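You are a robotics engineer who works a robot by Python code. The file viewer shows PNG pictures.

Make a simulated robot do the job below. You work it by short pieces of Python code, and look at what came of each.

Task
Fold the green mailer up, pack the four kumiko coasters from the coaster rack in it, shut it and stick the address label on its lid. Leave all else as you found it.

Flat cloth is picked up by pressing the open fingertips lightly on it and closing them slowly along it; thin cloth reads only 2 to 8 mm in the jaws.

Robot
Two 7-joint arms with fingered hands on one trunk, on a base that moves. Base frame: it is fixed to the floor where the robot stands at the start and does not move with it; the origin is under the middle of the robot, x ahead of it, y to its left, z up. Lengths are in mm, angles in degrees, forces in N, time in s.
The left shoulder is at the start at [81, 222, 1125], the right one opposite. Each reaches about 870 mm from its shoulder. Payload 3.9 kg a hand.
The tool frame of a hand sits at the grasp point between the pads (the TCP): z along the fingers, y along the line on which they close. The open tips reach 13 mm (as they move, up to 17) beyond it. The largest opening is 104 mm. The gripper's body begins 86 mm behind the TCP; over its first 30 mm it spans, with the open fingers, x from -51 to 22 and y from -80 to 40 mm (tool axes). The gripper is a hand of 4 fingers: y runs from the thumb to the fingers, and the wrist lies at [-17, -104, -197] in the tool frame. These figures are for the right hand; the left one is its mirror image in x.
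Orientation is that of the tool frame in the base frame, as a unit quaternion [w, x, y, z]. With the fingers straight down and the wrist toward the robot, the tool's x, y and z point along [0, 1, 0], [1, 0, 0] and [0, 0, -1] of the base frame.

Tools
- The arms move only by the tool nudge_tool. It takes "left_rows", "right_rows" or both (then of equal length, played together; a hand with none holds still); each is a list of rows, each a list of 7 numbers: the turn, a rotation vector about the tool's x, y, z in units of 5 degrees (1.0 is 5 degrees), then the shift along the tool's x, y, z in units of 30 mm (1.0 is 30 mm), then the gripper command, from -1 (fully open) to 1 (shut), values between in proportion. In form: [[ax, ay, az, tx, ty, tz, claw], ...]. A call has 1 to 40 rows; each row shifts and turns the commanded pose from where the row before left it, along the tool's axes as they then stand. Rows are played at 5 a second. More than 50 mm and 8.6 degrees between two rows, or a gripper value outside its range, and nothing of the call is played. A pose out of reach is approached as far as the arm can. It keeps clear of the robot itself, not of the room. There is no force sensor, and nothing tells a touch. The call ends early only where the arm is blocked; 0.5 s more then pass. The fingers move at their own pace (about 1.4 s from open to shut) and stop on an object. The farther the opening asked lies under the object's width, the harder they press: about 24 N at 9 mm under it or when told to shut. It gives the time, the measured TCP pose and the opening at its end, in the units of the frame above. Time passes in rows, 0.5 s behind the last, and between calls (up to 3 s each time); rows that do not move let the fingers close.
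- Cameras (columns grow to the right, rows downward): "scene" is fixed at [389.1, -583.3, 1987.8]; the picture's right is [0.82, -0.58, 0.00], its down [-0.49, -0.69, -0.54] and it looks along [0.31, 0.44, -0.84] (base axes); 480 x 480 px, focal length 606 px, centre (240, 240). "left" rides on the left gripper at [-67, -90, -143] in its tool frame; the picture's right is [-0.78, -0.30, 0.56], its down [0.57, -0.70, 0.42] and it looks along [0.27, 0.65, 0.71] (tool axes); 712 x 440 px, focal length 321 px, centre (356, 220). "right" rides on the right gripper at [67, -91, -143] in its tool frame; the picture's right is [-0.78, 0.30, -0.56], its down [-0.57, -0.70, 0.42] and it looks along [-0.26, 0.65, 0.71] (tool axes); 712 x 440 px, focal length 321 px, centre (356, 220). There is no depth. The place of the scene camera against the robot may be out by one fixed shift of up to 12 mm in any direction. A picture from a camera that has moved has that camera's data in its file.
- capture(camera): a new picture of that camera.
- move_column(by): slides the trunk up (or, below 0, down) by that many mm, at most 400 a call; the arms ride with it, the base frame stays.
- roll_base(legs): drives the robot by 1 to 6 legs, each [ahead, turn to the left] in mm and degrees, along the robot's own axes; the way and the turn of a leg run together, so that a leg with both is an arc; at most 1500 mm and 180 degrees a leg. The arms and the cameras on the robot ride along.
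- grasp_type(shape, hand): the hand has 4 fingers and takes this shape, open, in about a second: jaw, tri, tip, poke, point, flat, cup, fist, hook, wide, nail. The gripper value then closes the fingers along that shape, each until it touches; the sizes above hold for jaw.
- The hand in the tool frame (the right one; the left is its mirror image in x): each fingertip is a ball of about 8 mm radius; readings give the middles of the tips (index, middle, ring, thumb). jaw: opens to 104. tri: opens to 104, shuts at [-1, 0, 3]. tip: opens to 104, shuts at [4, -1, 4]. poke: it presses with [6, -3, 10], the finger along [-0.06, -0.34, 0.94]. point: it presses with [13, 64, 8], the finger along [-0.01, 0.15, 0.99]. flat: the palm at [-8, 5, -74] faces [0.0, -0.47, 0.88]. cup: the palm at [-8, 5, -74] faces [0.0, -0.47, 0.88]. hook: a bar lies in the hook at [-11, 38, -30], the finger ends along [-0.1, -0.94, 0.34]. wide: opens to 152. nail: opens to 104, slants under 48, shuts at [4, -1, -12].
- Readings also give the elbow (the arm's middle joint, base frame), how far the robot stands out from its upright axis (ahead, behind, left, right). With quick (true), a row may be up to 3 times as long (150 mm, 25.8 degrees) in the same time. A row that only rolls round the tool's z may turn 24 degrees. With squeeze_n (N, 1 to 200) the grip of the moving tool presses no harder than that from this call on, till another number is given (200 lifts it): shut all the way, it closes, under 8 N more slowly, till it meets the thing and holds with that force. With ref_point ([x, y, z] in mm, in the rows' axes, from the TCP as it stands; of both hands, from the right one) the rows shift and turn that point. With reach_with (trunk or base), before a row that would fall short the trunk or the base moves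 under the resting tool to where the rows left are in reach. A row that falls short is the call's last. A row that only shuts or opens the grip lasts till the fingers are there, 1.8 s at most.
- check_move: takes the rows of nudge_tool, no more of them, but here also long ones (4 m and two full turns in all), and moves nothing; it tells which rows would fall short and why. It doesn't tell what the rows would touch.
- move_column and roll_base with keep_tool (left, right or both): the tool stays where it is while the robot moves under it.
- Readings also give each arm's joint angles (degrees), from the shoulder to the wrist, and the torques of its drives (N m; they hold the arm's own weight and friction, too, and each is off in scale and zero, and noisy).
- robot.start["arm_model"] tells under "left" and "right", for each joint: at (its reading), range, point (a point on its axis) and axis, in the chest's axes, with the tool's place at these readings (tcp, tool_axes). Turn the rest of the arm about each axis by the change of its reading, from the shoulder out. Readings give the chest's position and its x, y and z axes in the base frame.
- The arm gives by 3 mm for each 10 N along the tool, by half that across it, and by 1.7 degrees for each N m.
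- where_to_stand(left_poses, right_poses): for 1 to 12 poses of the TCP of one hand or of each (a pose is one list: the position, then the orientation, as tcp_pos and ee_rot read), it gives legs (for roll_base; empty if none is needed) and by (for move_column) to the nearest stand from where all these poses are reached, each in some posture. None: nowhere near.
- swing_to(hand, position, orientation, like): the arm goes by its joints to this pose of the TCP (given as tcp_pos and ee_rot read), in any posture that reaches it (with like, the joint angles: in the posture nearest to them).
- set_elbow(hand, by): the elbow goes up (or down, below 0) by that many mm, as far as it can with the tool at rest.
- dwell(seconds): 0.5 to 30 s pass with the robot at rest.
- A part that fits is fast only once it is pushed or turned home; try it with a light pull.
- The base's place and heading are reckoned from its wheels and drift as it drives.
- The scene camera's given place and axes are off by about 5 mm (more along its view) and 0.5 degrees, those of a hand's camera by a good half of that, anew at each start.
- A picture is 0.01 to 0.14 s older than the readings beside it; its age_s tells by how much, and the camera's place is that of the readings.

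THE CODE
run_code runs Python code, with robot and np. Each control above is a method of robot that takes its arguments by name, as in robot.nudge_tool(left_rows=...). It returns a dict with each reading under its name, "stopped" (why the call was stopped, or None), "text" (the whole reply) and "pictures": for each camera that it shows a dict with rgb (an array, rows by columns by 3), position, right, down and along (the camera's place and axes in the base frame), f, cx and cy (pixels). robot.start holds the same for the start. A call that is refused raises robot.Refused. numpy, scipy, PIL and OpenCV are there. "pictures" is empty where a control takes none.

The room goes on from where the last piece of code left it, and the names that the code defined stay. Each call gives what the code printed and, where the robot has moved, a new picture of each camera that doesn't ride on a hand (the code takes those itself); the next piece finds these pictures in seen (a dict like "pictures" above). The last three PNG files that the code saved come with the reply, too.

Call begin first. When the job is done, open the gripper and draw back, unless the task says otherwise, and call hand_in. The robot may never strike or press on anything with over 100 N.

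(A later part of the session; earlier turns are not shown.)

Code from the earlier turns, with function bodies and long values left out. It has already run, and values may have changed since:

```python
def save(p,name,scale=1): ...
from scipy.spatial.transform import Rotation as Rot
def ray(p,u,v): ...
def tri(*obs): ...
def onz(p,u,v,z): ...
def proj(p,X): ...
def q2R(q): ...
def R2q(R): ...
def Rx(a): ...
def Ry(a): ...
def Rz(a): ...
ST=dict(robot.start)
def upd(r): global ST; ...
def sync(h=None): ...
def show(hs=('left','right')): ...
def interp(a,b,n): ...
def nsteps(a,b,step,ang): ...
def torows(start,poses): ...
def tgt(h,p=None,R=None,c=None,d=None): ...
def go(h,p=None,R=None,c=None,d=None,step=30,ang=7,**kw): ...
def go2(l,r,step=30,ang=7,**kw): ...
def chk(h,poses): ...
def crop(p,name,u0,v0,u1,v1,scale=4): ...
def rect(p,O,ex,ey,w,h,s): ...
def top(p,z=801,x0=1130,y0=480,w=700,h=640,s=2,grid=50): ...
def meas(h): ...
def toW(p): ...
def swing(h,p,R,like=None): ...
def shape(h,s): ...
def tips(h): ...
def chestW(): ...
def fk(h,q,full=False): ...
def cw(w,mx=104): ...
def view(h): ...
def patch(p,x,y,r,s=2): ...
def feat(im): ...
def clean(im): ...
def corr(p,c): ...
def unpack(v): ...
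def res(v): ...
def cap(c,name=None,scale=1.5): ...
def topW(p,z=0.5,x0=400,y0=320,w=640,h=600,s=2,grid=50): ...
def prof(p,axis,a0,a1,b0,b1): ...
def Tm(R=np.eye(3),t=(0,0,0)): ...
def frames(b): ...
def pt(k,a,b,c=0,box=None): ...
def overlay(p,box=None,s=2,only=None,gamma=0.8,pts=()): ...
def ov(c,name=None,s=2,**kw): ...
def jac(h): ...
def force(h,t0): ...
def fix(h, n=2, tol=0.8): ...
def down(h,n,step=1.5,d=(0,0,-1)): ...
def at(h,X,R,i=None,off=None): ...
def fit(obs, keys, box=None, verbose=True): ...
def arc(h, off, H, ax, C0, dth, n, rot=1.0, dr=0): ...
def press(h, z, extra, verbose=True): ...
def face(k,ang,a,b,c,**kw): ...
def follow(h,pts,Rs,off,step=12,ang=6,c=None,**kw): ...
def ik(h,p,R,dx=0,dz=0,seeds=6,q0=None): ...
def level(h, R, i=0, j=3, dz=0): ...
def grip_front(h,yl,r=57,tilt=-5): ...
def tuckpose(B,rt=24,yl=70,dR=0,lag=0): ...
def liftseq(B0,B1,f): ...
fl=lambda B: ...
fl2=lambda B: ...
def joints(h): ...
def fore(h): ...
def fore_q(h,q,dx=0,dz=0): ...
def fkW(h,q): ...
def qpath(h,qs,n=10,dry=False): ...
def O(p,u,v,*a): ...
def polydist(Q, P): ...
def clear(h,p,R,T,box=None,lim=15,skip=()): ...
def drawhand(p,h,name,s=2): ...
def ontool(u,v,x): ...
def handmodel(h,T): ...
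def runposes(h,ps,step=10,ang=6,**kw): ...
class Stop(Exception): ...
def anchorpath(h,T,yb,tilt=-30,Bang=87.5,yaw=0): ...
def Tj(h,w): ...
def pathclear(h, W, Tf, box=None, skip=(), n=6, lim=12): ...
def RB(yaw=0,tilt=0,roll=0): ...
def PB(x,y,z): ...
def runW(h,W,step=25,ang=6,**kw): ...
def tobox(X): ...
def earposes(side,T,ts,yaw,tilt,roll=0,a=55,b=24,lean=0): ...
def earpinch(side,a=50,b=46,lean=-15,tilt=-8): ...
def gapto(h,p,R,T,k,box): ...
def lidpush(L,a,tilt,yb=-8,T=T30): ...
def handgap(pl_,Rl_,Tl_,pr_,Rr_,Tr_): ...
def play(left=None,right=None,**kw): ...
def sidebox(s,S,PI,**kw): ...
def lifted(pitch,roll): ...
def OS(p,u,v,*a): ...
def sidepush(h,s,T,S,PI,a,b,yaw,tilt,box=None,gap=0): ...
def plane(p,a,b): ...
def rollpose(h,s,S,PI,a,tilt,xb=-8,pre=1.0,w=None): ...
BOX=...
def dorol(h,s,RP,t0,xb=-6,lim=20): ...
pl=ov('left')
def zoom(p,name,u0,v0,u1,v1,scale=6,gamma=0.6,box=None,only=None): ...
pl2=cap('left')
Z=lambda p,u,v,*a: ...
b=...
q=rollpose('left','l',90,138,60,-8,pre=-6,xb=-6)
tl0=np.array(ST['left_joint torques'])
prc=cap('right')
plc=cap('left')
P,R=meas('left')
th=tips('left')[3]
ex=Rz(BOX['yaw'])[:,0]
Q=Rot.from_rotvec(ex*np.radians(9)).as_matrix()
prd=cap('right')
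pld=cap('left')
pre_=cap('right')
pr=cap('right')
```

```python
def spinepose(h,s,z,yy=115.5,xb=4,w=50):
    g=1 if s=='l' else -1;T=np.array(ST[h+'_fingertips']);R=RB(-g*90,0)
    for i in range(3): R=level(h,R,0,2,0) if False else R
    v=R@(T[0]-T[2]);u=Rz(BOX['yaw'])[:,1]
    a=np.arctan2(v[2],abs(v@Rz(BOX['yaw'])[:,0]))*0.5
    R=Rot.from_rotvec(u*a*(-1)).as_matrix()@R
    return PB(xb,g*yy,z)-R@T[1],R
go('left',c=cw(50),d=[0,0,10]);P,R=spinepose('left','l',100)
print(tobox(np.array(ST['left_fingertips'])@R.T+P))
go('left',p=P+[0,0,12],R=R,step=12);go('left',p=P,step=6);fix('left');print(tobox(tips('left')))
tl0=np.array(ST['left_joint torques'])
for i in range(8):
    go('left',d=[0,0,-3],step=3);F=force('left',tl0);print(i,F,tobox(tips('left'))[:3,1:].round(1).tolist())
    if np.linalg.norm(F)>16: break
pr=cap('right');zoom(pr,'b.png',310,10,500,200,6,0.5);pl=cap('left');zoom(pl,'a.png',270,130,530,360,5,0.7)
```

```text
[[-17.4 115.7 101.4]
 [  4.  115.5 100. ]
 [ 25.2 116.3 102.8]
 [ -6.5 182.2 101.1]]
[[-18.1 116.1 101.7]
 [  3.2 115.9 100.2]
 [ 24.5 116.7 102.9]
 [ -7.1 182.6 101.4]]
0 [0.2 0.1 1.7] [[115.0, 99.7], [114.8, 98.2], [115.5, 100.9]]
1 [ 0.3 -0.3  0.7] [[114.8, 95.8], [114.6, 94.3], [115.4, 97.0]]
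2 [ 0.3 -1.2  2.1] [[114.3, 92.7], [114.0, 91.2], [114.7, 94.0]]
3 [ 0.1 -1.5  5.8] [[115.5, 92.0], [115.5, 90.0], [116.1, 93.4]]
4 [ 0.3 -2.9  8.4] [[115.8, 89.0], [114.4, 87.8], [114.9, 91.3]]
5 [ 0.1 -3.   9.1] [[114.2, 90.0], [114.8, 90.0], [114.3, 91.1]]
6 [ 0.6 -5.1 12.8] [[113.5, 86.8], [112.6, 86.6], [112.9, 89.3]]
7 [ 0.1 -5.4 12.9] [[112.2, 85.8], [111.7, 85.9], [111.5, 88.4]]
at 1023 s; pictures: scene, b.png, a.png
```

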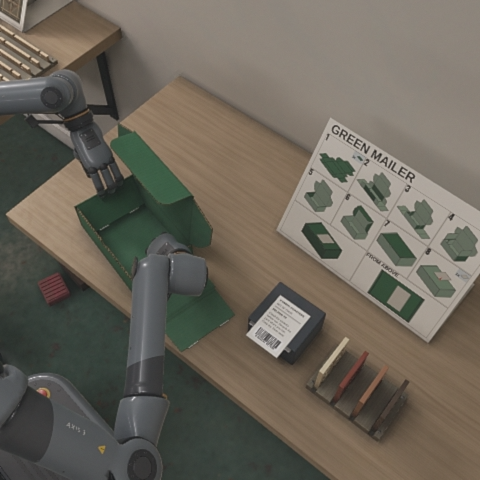

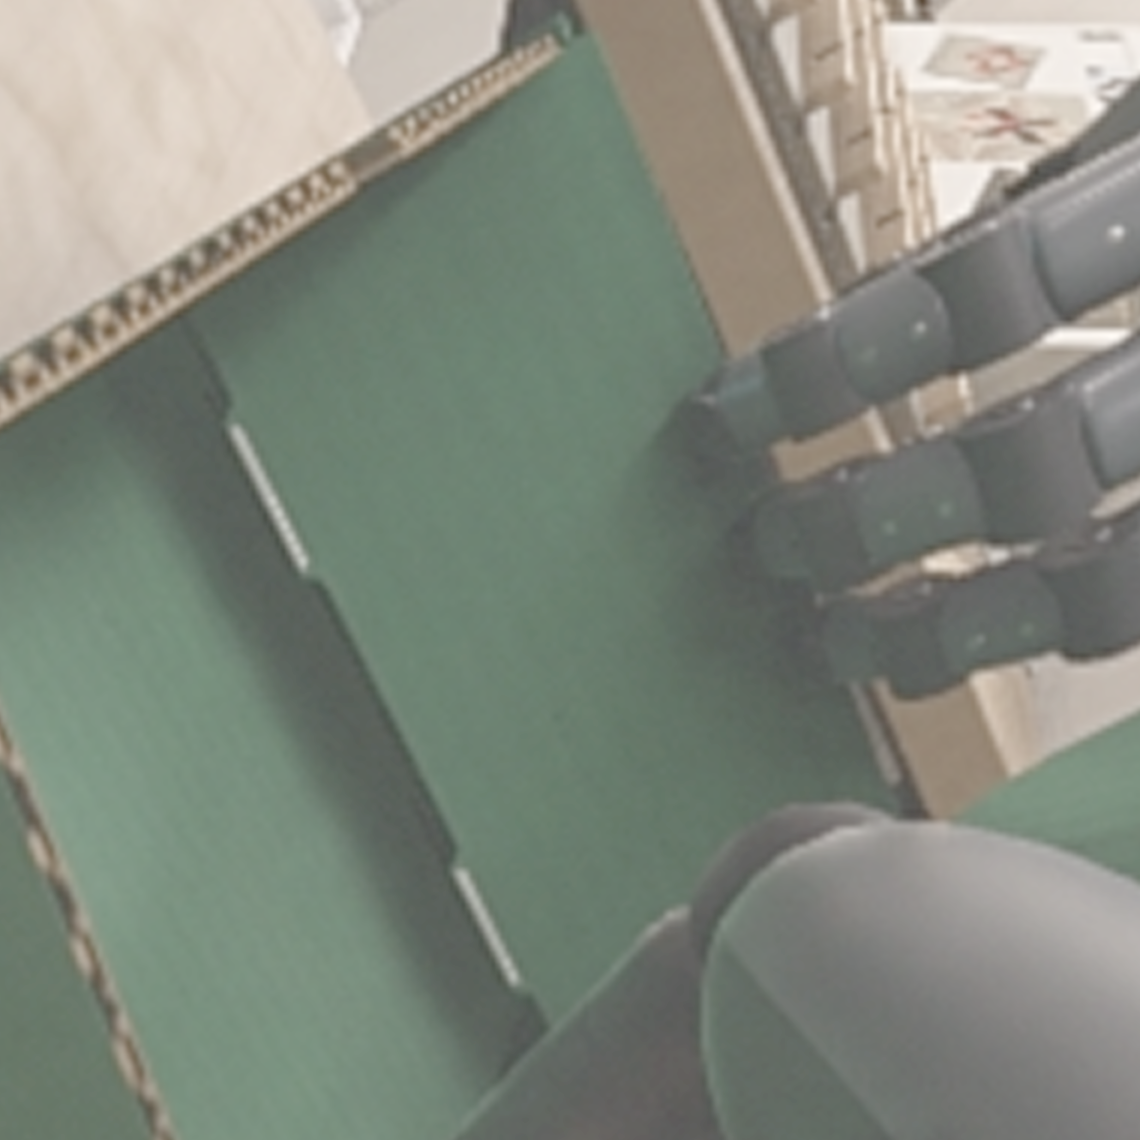

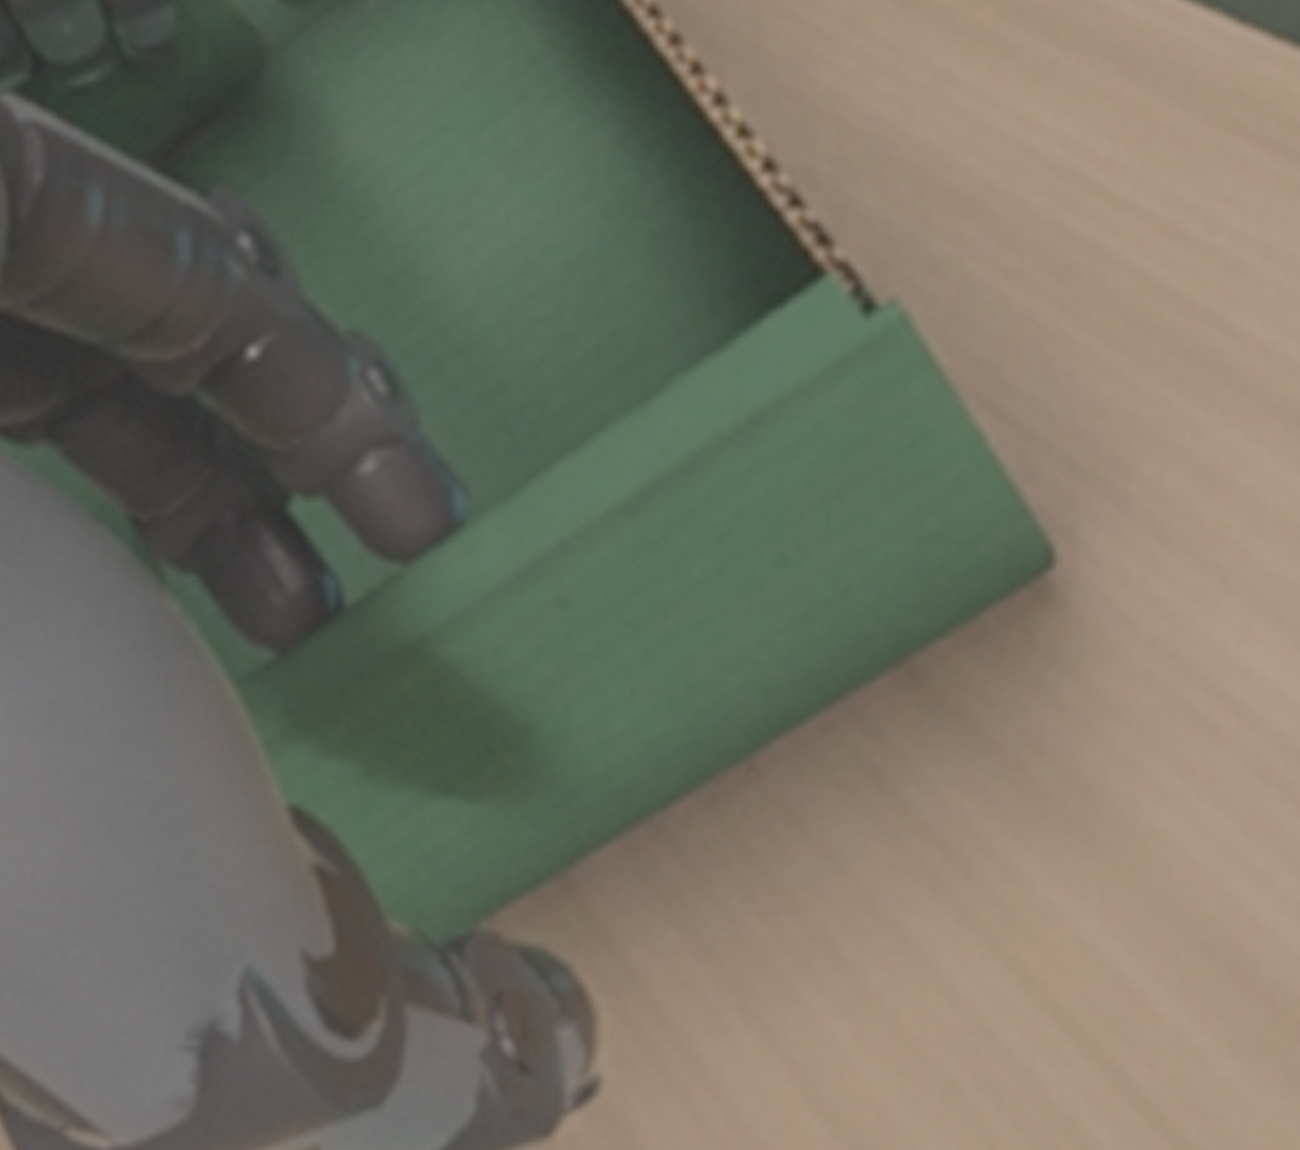

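```python
go('left',d=[0,0,24],step=6)
P,R=spinepose('left','l',97,yy=120.5);go('left',p=P,R=R,step=5);fix('left');print(tobox(tips('left')))
tl0=np.array(ST['left_joint torques']);ey=Rz(BOX['yaw'])[:,1]
for i in range(11):
    go('left',d=np.array([0,0,-3.]),step=3);F=force('left',tl0);print(i,F,tobox(tips('left'))[:3,1:].round(1).tolist())
    if np.linalg.norm(F)>24: break
pr=cap('right');zoom(pr,'b.png',310,10,500,200,6,0.5);pl=cap('left');zoom(pl,'a.png',270,130,530,360,5,0.7)
```

```text
[[-18.3 119.6  98. ]
 [  2.  119.5  96.6]
 [ 23.4 119.1  99.7]
 [ -8.1 185.1  98.2]]
0 [-0.4  0.1  0.6] [[119.5, 94.4], [119.4, 93.1], [118.9, 96.1]]
1 [-1.4  0.4  3.2] [[119.8, 92.9], [120.2, 92.1], [119.2, 94.6]]
2 [-0.5  0.5  7.6] [[119.8, 92.5], [120.2, 91.9], [119.2, 94.5]]
3 [-0.6  0.9 11.3] [[119.2, 92.7], [119.7, 92.2], [118.7, 94.9]]
4 [-1.5  2.  17.4] [[118.9, 91.5], [120.8, 92.3], [118.4, 93.7]]
5 [-2.   1.1 21.6] [[119.0, 91.7], [120.8, 92.6], [118.4, 94.2]]
6 [-3.7  2.3 25.2] [[116.6, 90.4], [115.6, 89.7], [116.0, 92.9]]
at 1030 s; pictures: scene, b.png, a.png
```

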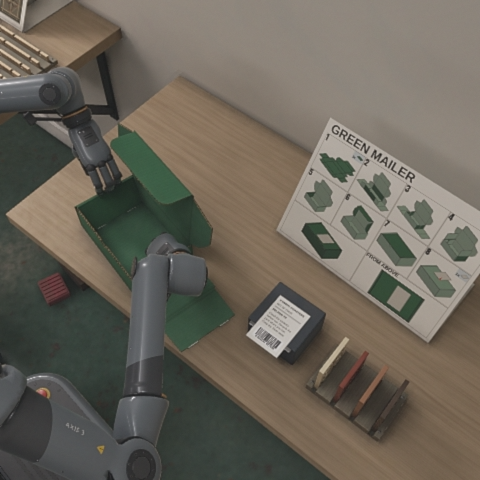

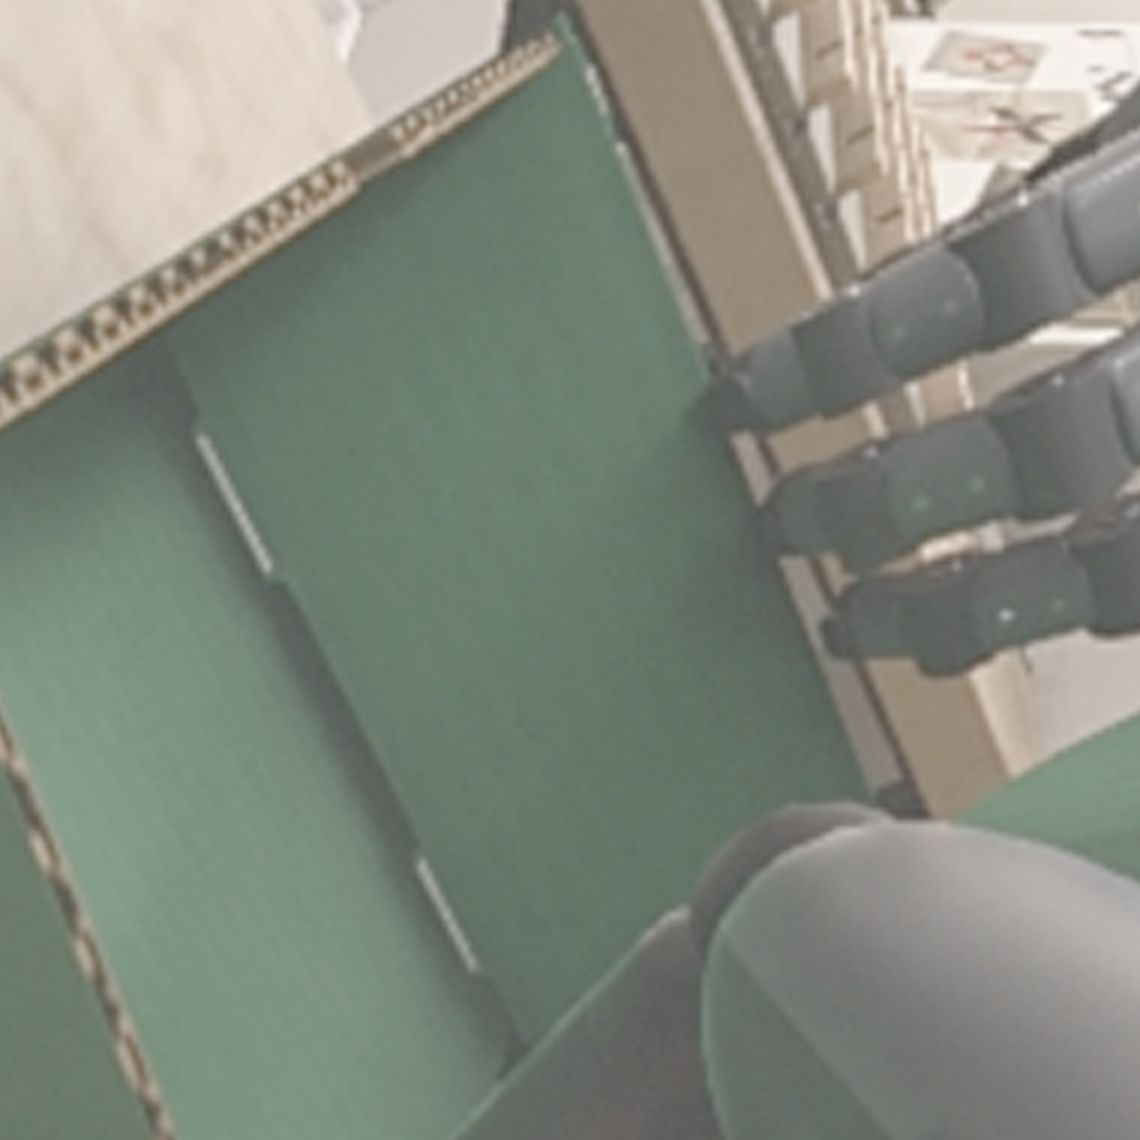

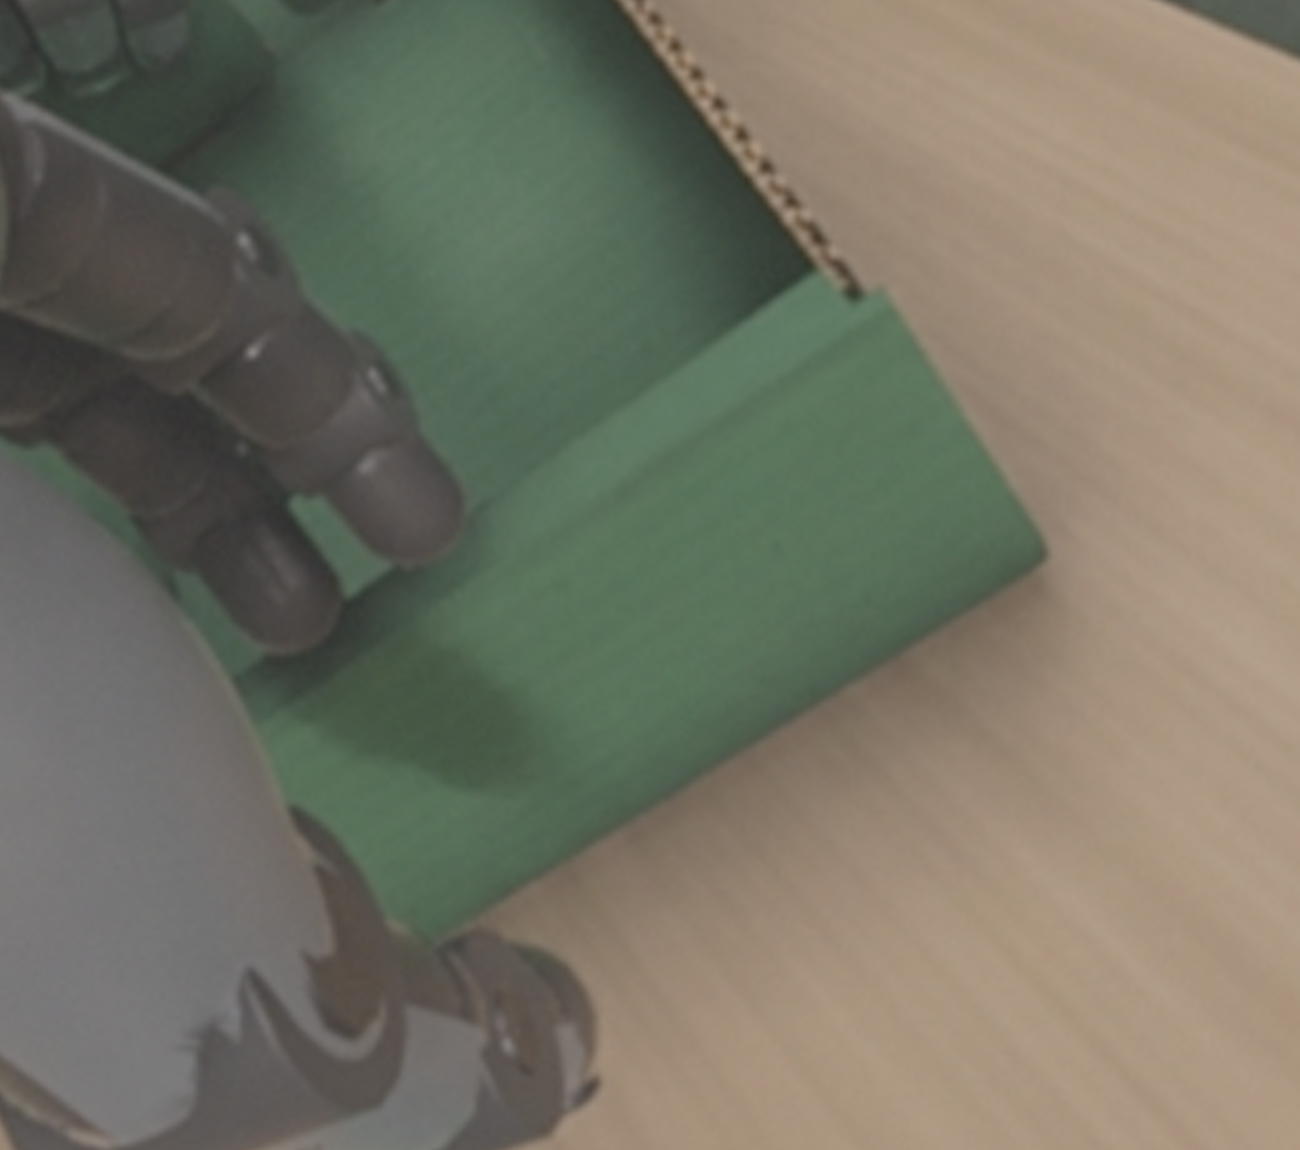

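```python
for i in range(6):
    yy=tobox(tips('left'))[:2,1].mean()
    go('left',d=np.array([0,0,-2.5])+ey*np.clip(116.5-yy,0,2)*1.0,step=3);F=force('left',tl0);print(i,F,tobox(tips('left'))[:3,1:].round(1).tolist())
    if np.linalg.norm(F)>36 or tobox(tips('left'))[1,1]<112: break
pr=cap('right');zoom(pr,'b.png',310,10,500,200,6,0.5);pl=cap('left');zoom(pl,'a.png',270,130,530,360,5,0.7)
```

```text
0 [-2.8  2.  25.4] [[117.8, 90.2], [116.9, 89.5], [117.2, 92.8]]
1 [-4.6  2.1 31.1] [[116.9, 89.9], [116.1, 90.8], [116.3, 92.6]]
2 [-4.3  0.6 34.6] [[115.8, 87.9], [115.9, 88.3], [115.2, 90.7]]
3 [-5.   0.6 37.5] [[116.4, 86.3], [115.7, 88.4], [115.1, 90.9]]
at 1033 s; pictures: scene, b.png, a.png
```

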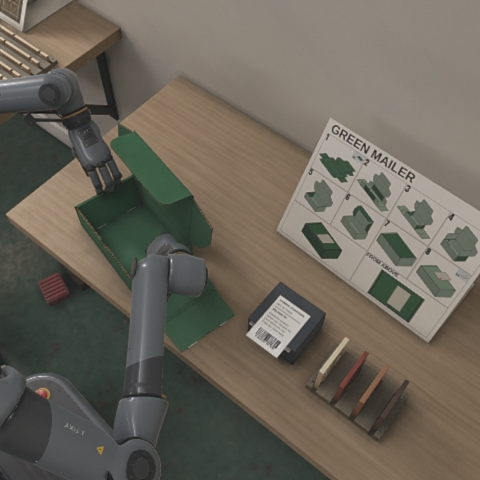

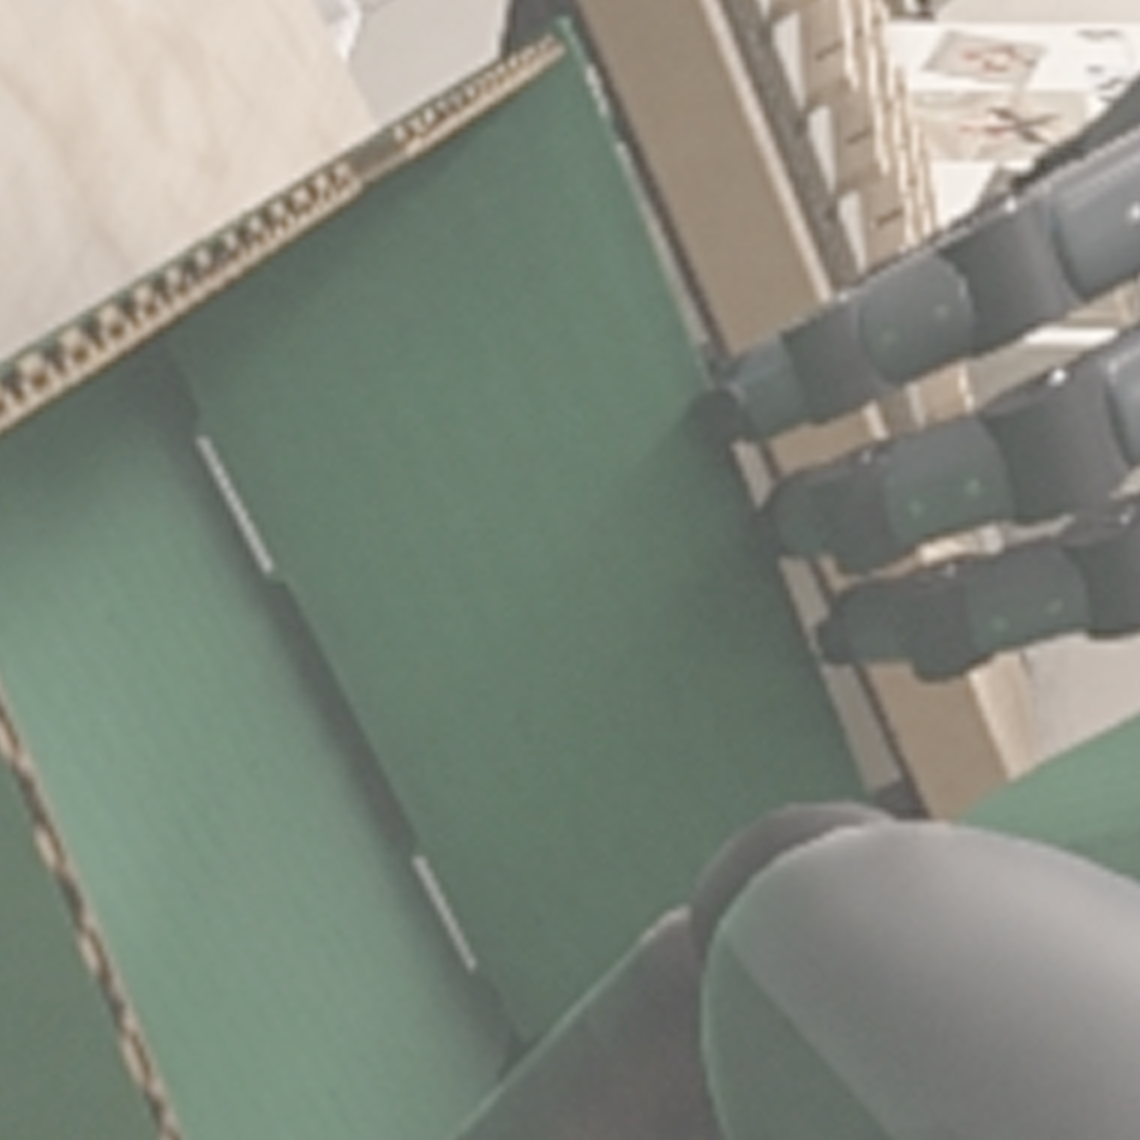

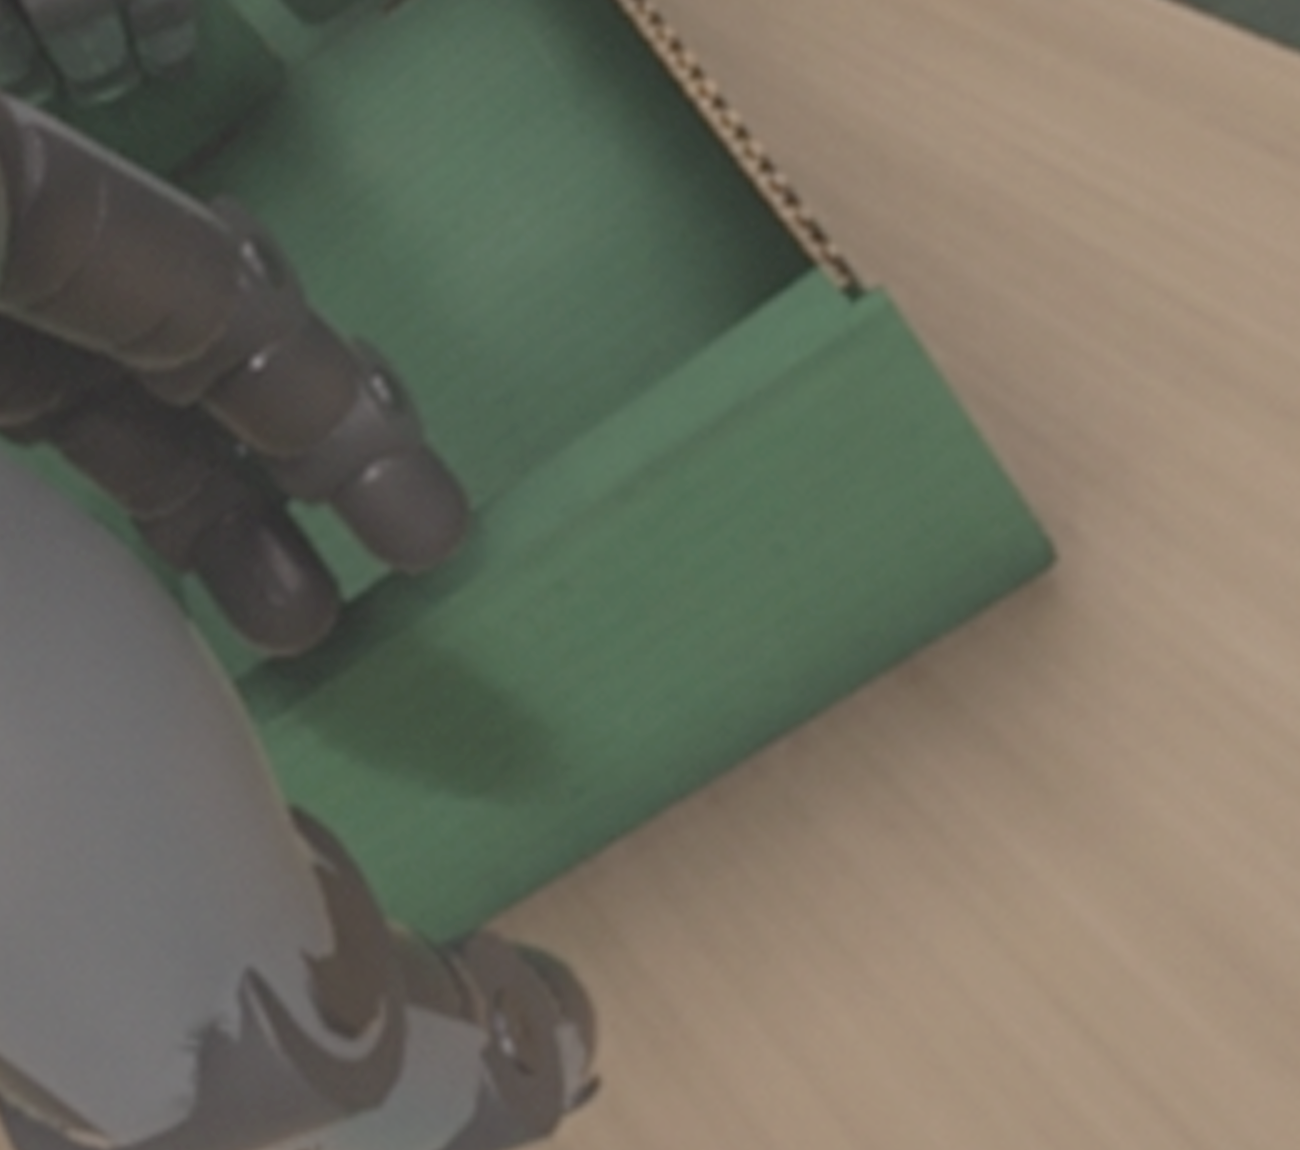

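```python
go('left',d=[0,0,5],step=3);print(force('left',tl0))
upd(robot.dwell(seconds=25))
pr0=cap('right');zoom(pr0,'a.png',310,10,500,200,6,0.5)
go('left',d=[0,0,32],step=6)
pr=cap('right');zoom(pr,'b.png',310,10,500,200,6,0.5)
```

```text
[-3.5  0.4 31.8]
at 1060 s; pictures: scene, a.png, b.png
```

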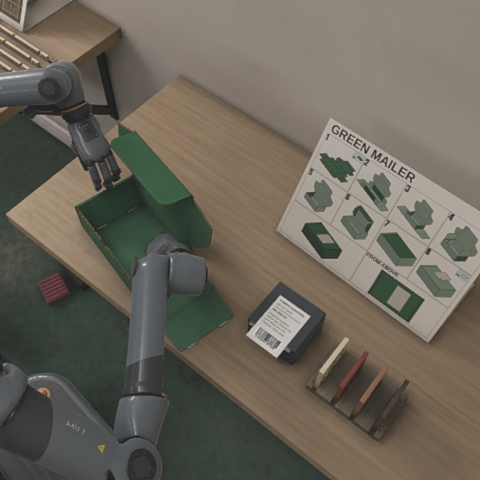

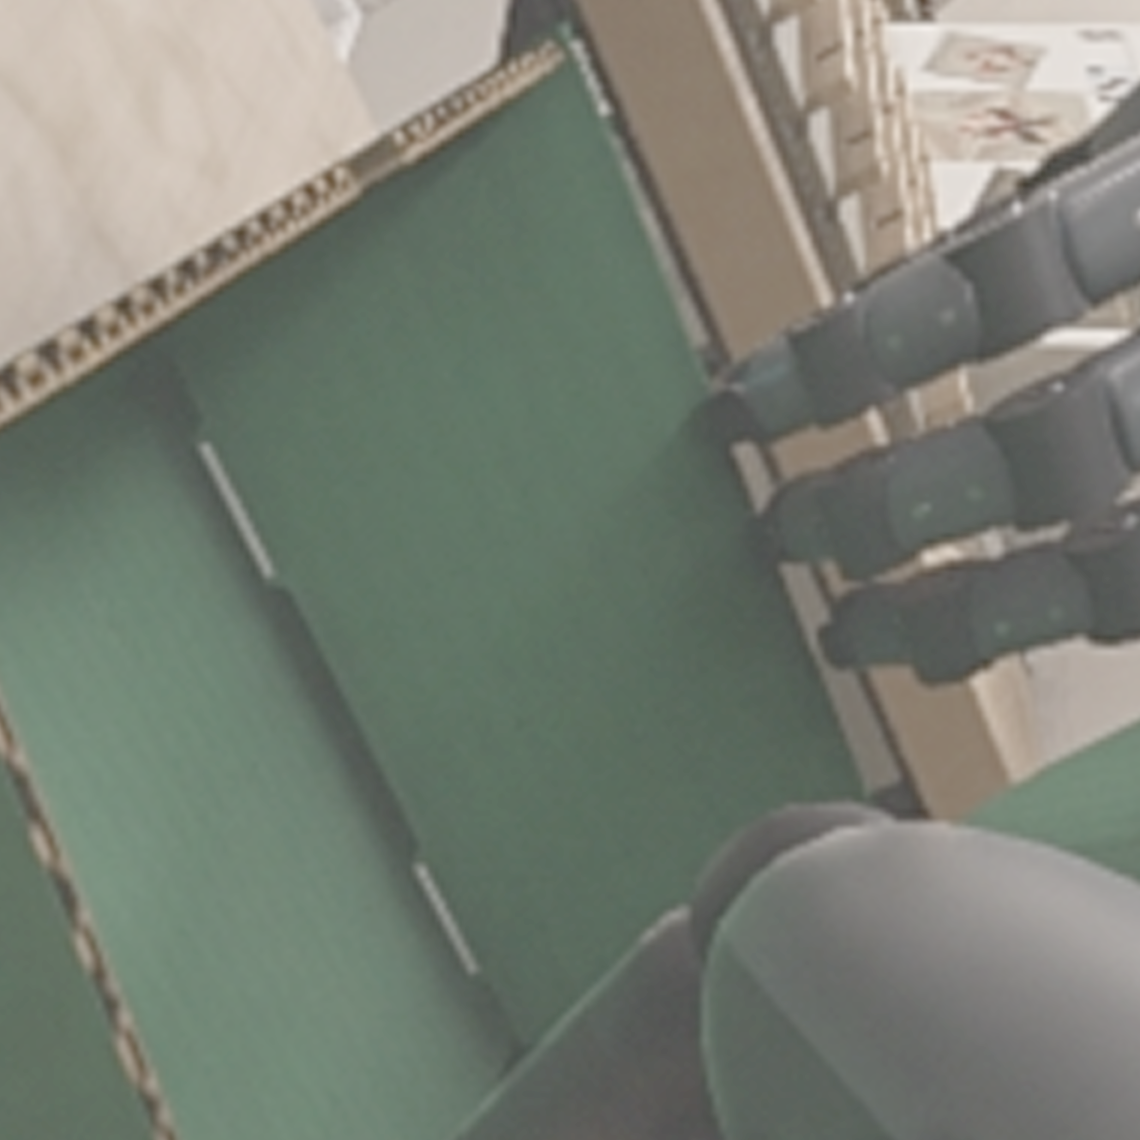

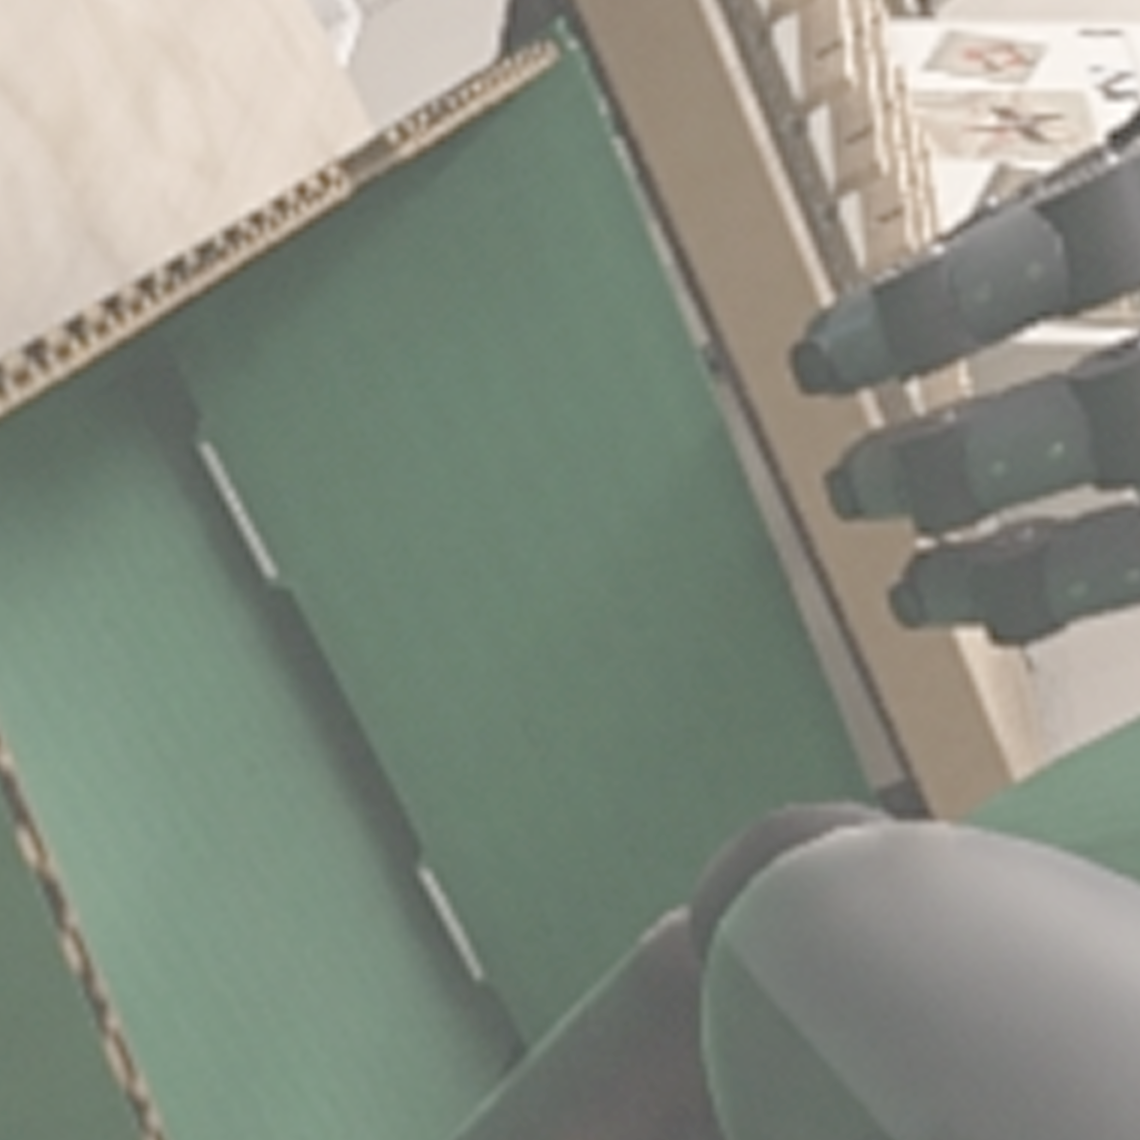

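```python
def sidebox(s,S,PI,**kw): return dict(BOX,**{'S'+s:S,'P'+s:min(88,PI*0.52),'I'+s:PI-min(88,PI*0.52)},**kw)
q=rollpose('left','l',90,148,60,-3,pre=-8,xb=-6);print(q[2])
runW('left',[[q[0]+[0,0,85],q[1],q[2]]],step=15);fix('left');runW('left',[[q[0]+[0,0,-3],q[1],q[2]]],step=14)
tl0=np.array(ST['left_joint torques'])
bx=dorol('left','l',[(90,162,60,-3,-2),(90,171,60,-2,-2)],tl0)
q=rollpose('left','l',90,180,60,-2,pre=-1,xb=-6);runW('left',[q],step=3)
go('left',c=1.0,squeeze_n=24);print(ST['left_gripper_width'],ST['left_fingertips'],tobox(tips('left')),force('left',tl0))
prc=cap('right');zoom(prc,'a.png',310,10,500,200,6,0.5)
```

```text
49.0
162 30.0 33.1 [ 0.4 -0.1 -0.3] [[8.0, 83.0, 21.0], [-4.0, 133.0, 19.0]] [ 1.6 -2.4 -2.2]
171 20.0 17.6 [-0.4  2.6 -0.7] [[5.0, 101.0, 18.0], [-7.0, 124.0, 19.0]] [ 0.1  0.3 -3.1]
9.6 [[-8.1, 10.8, 3.6], [10.7, 11.2, 3.5], [30.1, 11.0, 0.1], [1.0, -9.8, 0.5]] [[-13.2 103.5  17.3]
 [  5.6 103.   17.3]
 [ 25.  103.3  20.6]
 [ -4.  124.2  19.5]] [-2.8 -0.7  2.6]
at 1068 s; pictures: scene, a.png
```

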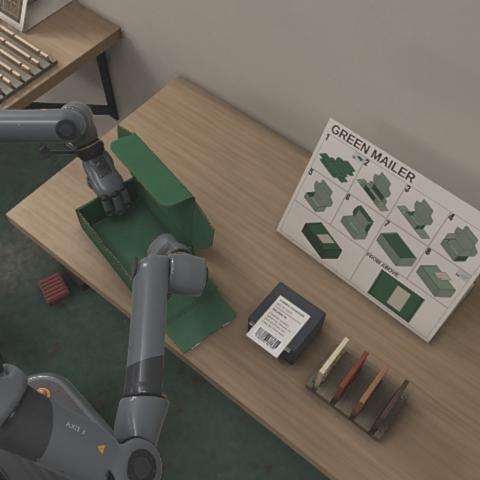

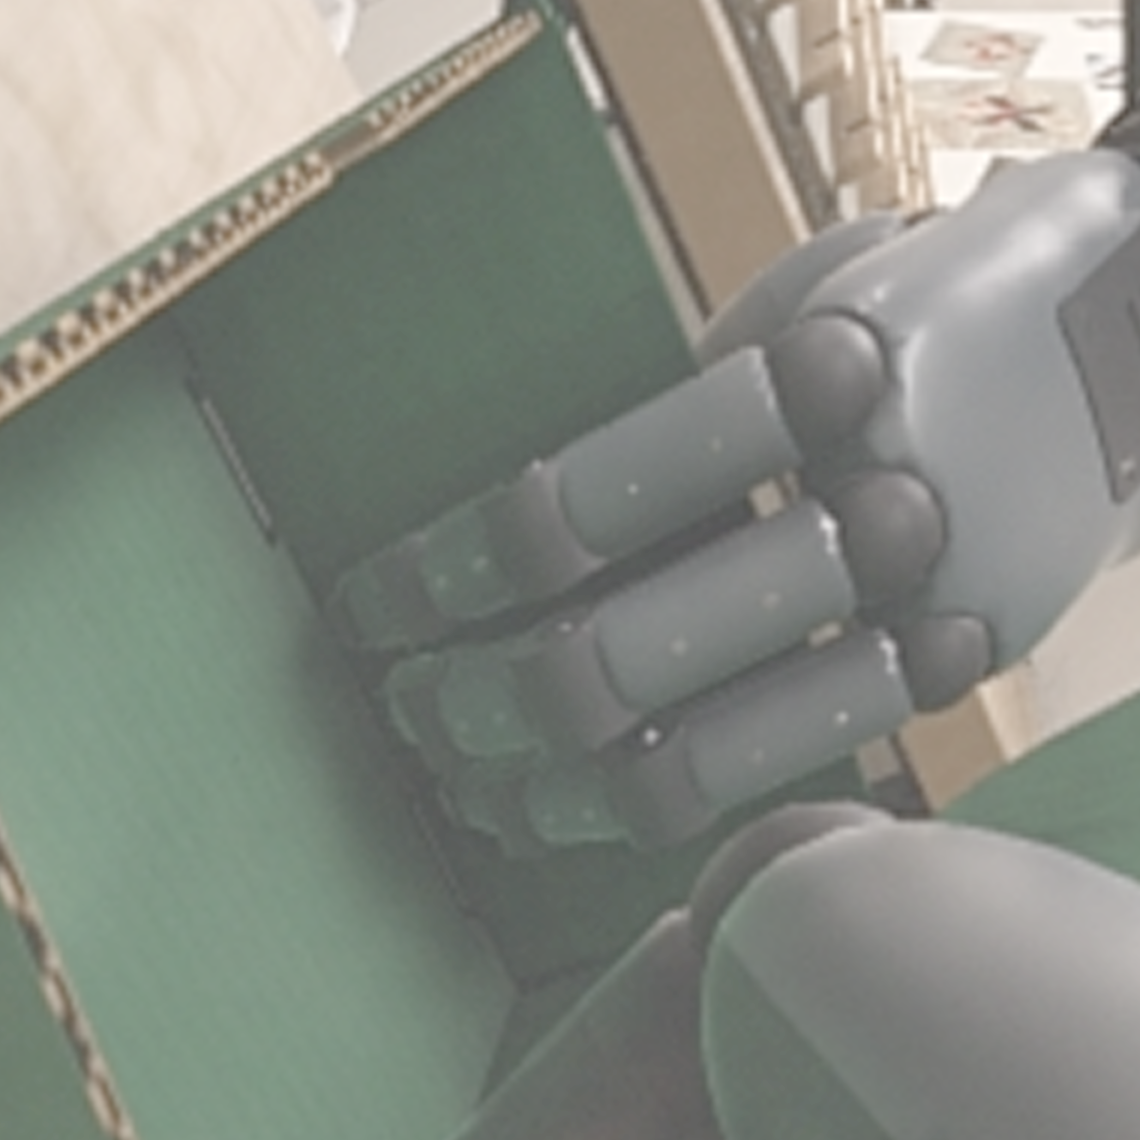

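```python
upd(robot.dwell(seconds=8));print(ST['left_gripper_width'])
sync('left');go('left',c=cw(45));go('left')
go('left',d=[0,0,85],step=15)
pr=cap('right');zoom(pr,'b.png',310,10,500,200,6,0.5)
```

```text
9.4
at 1079 s; pictures: scene, b.png
```

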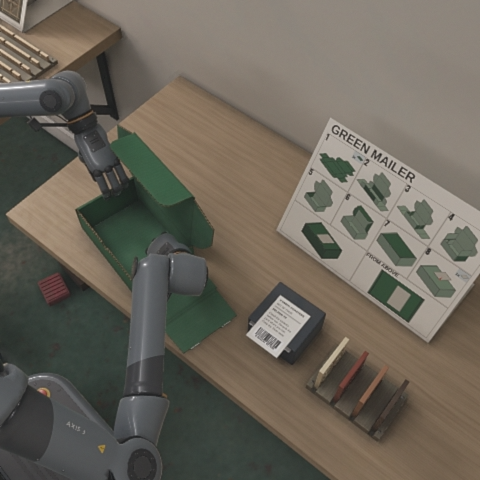

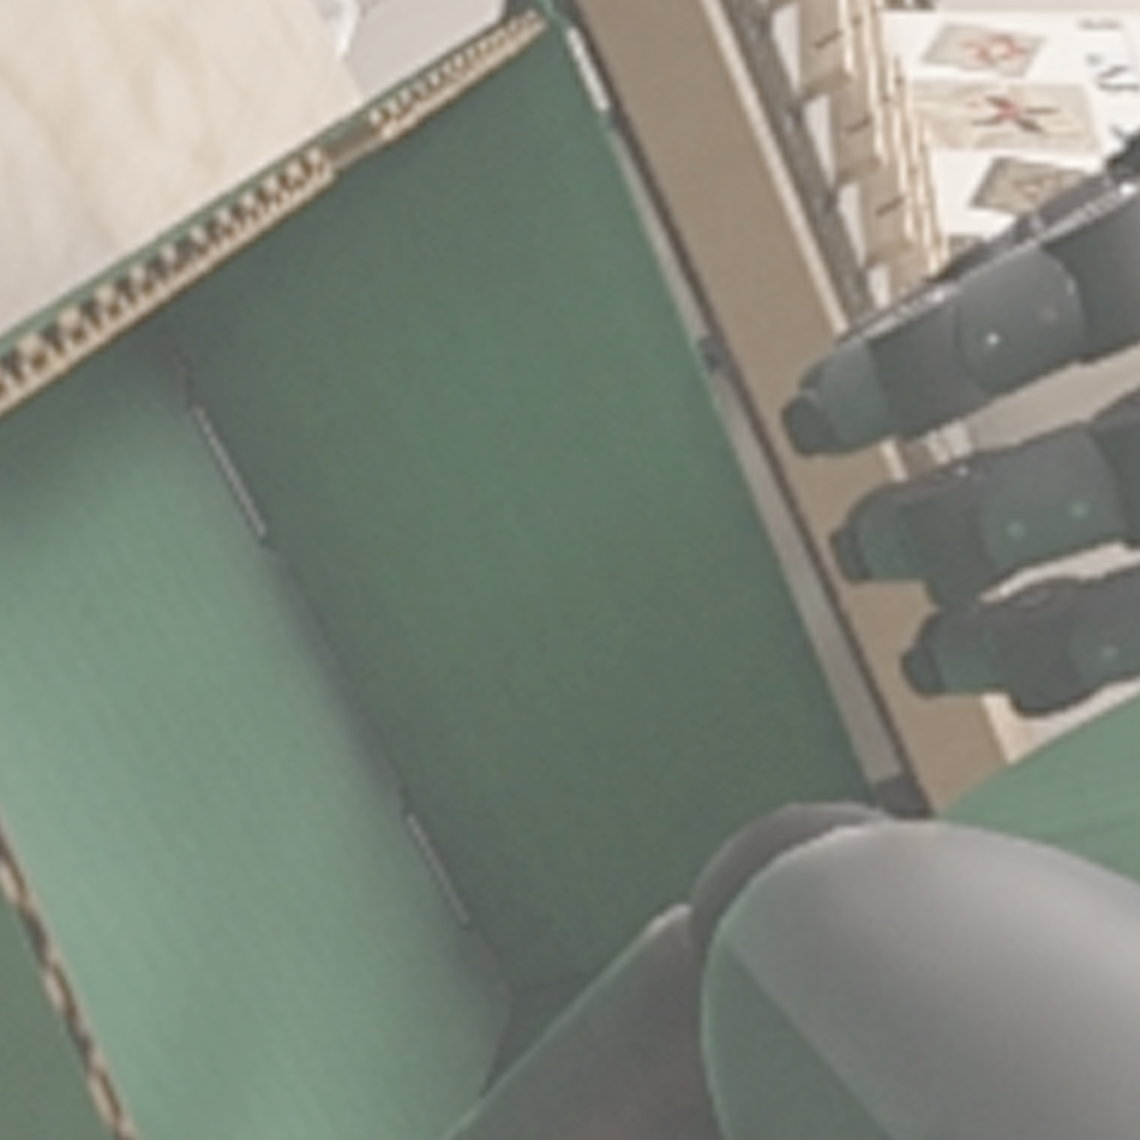

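```python
BOX.update(Sl=90,Pl=88,Il=91)
go('left',d=[0,25,15],c=cw(50),step=15);pl=ov('left');pr=ov('right')
```

```text
at 1080 s; pictures: scene, left.png, right.png
```

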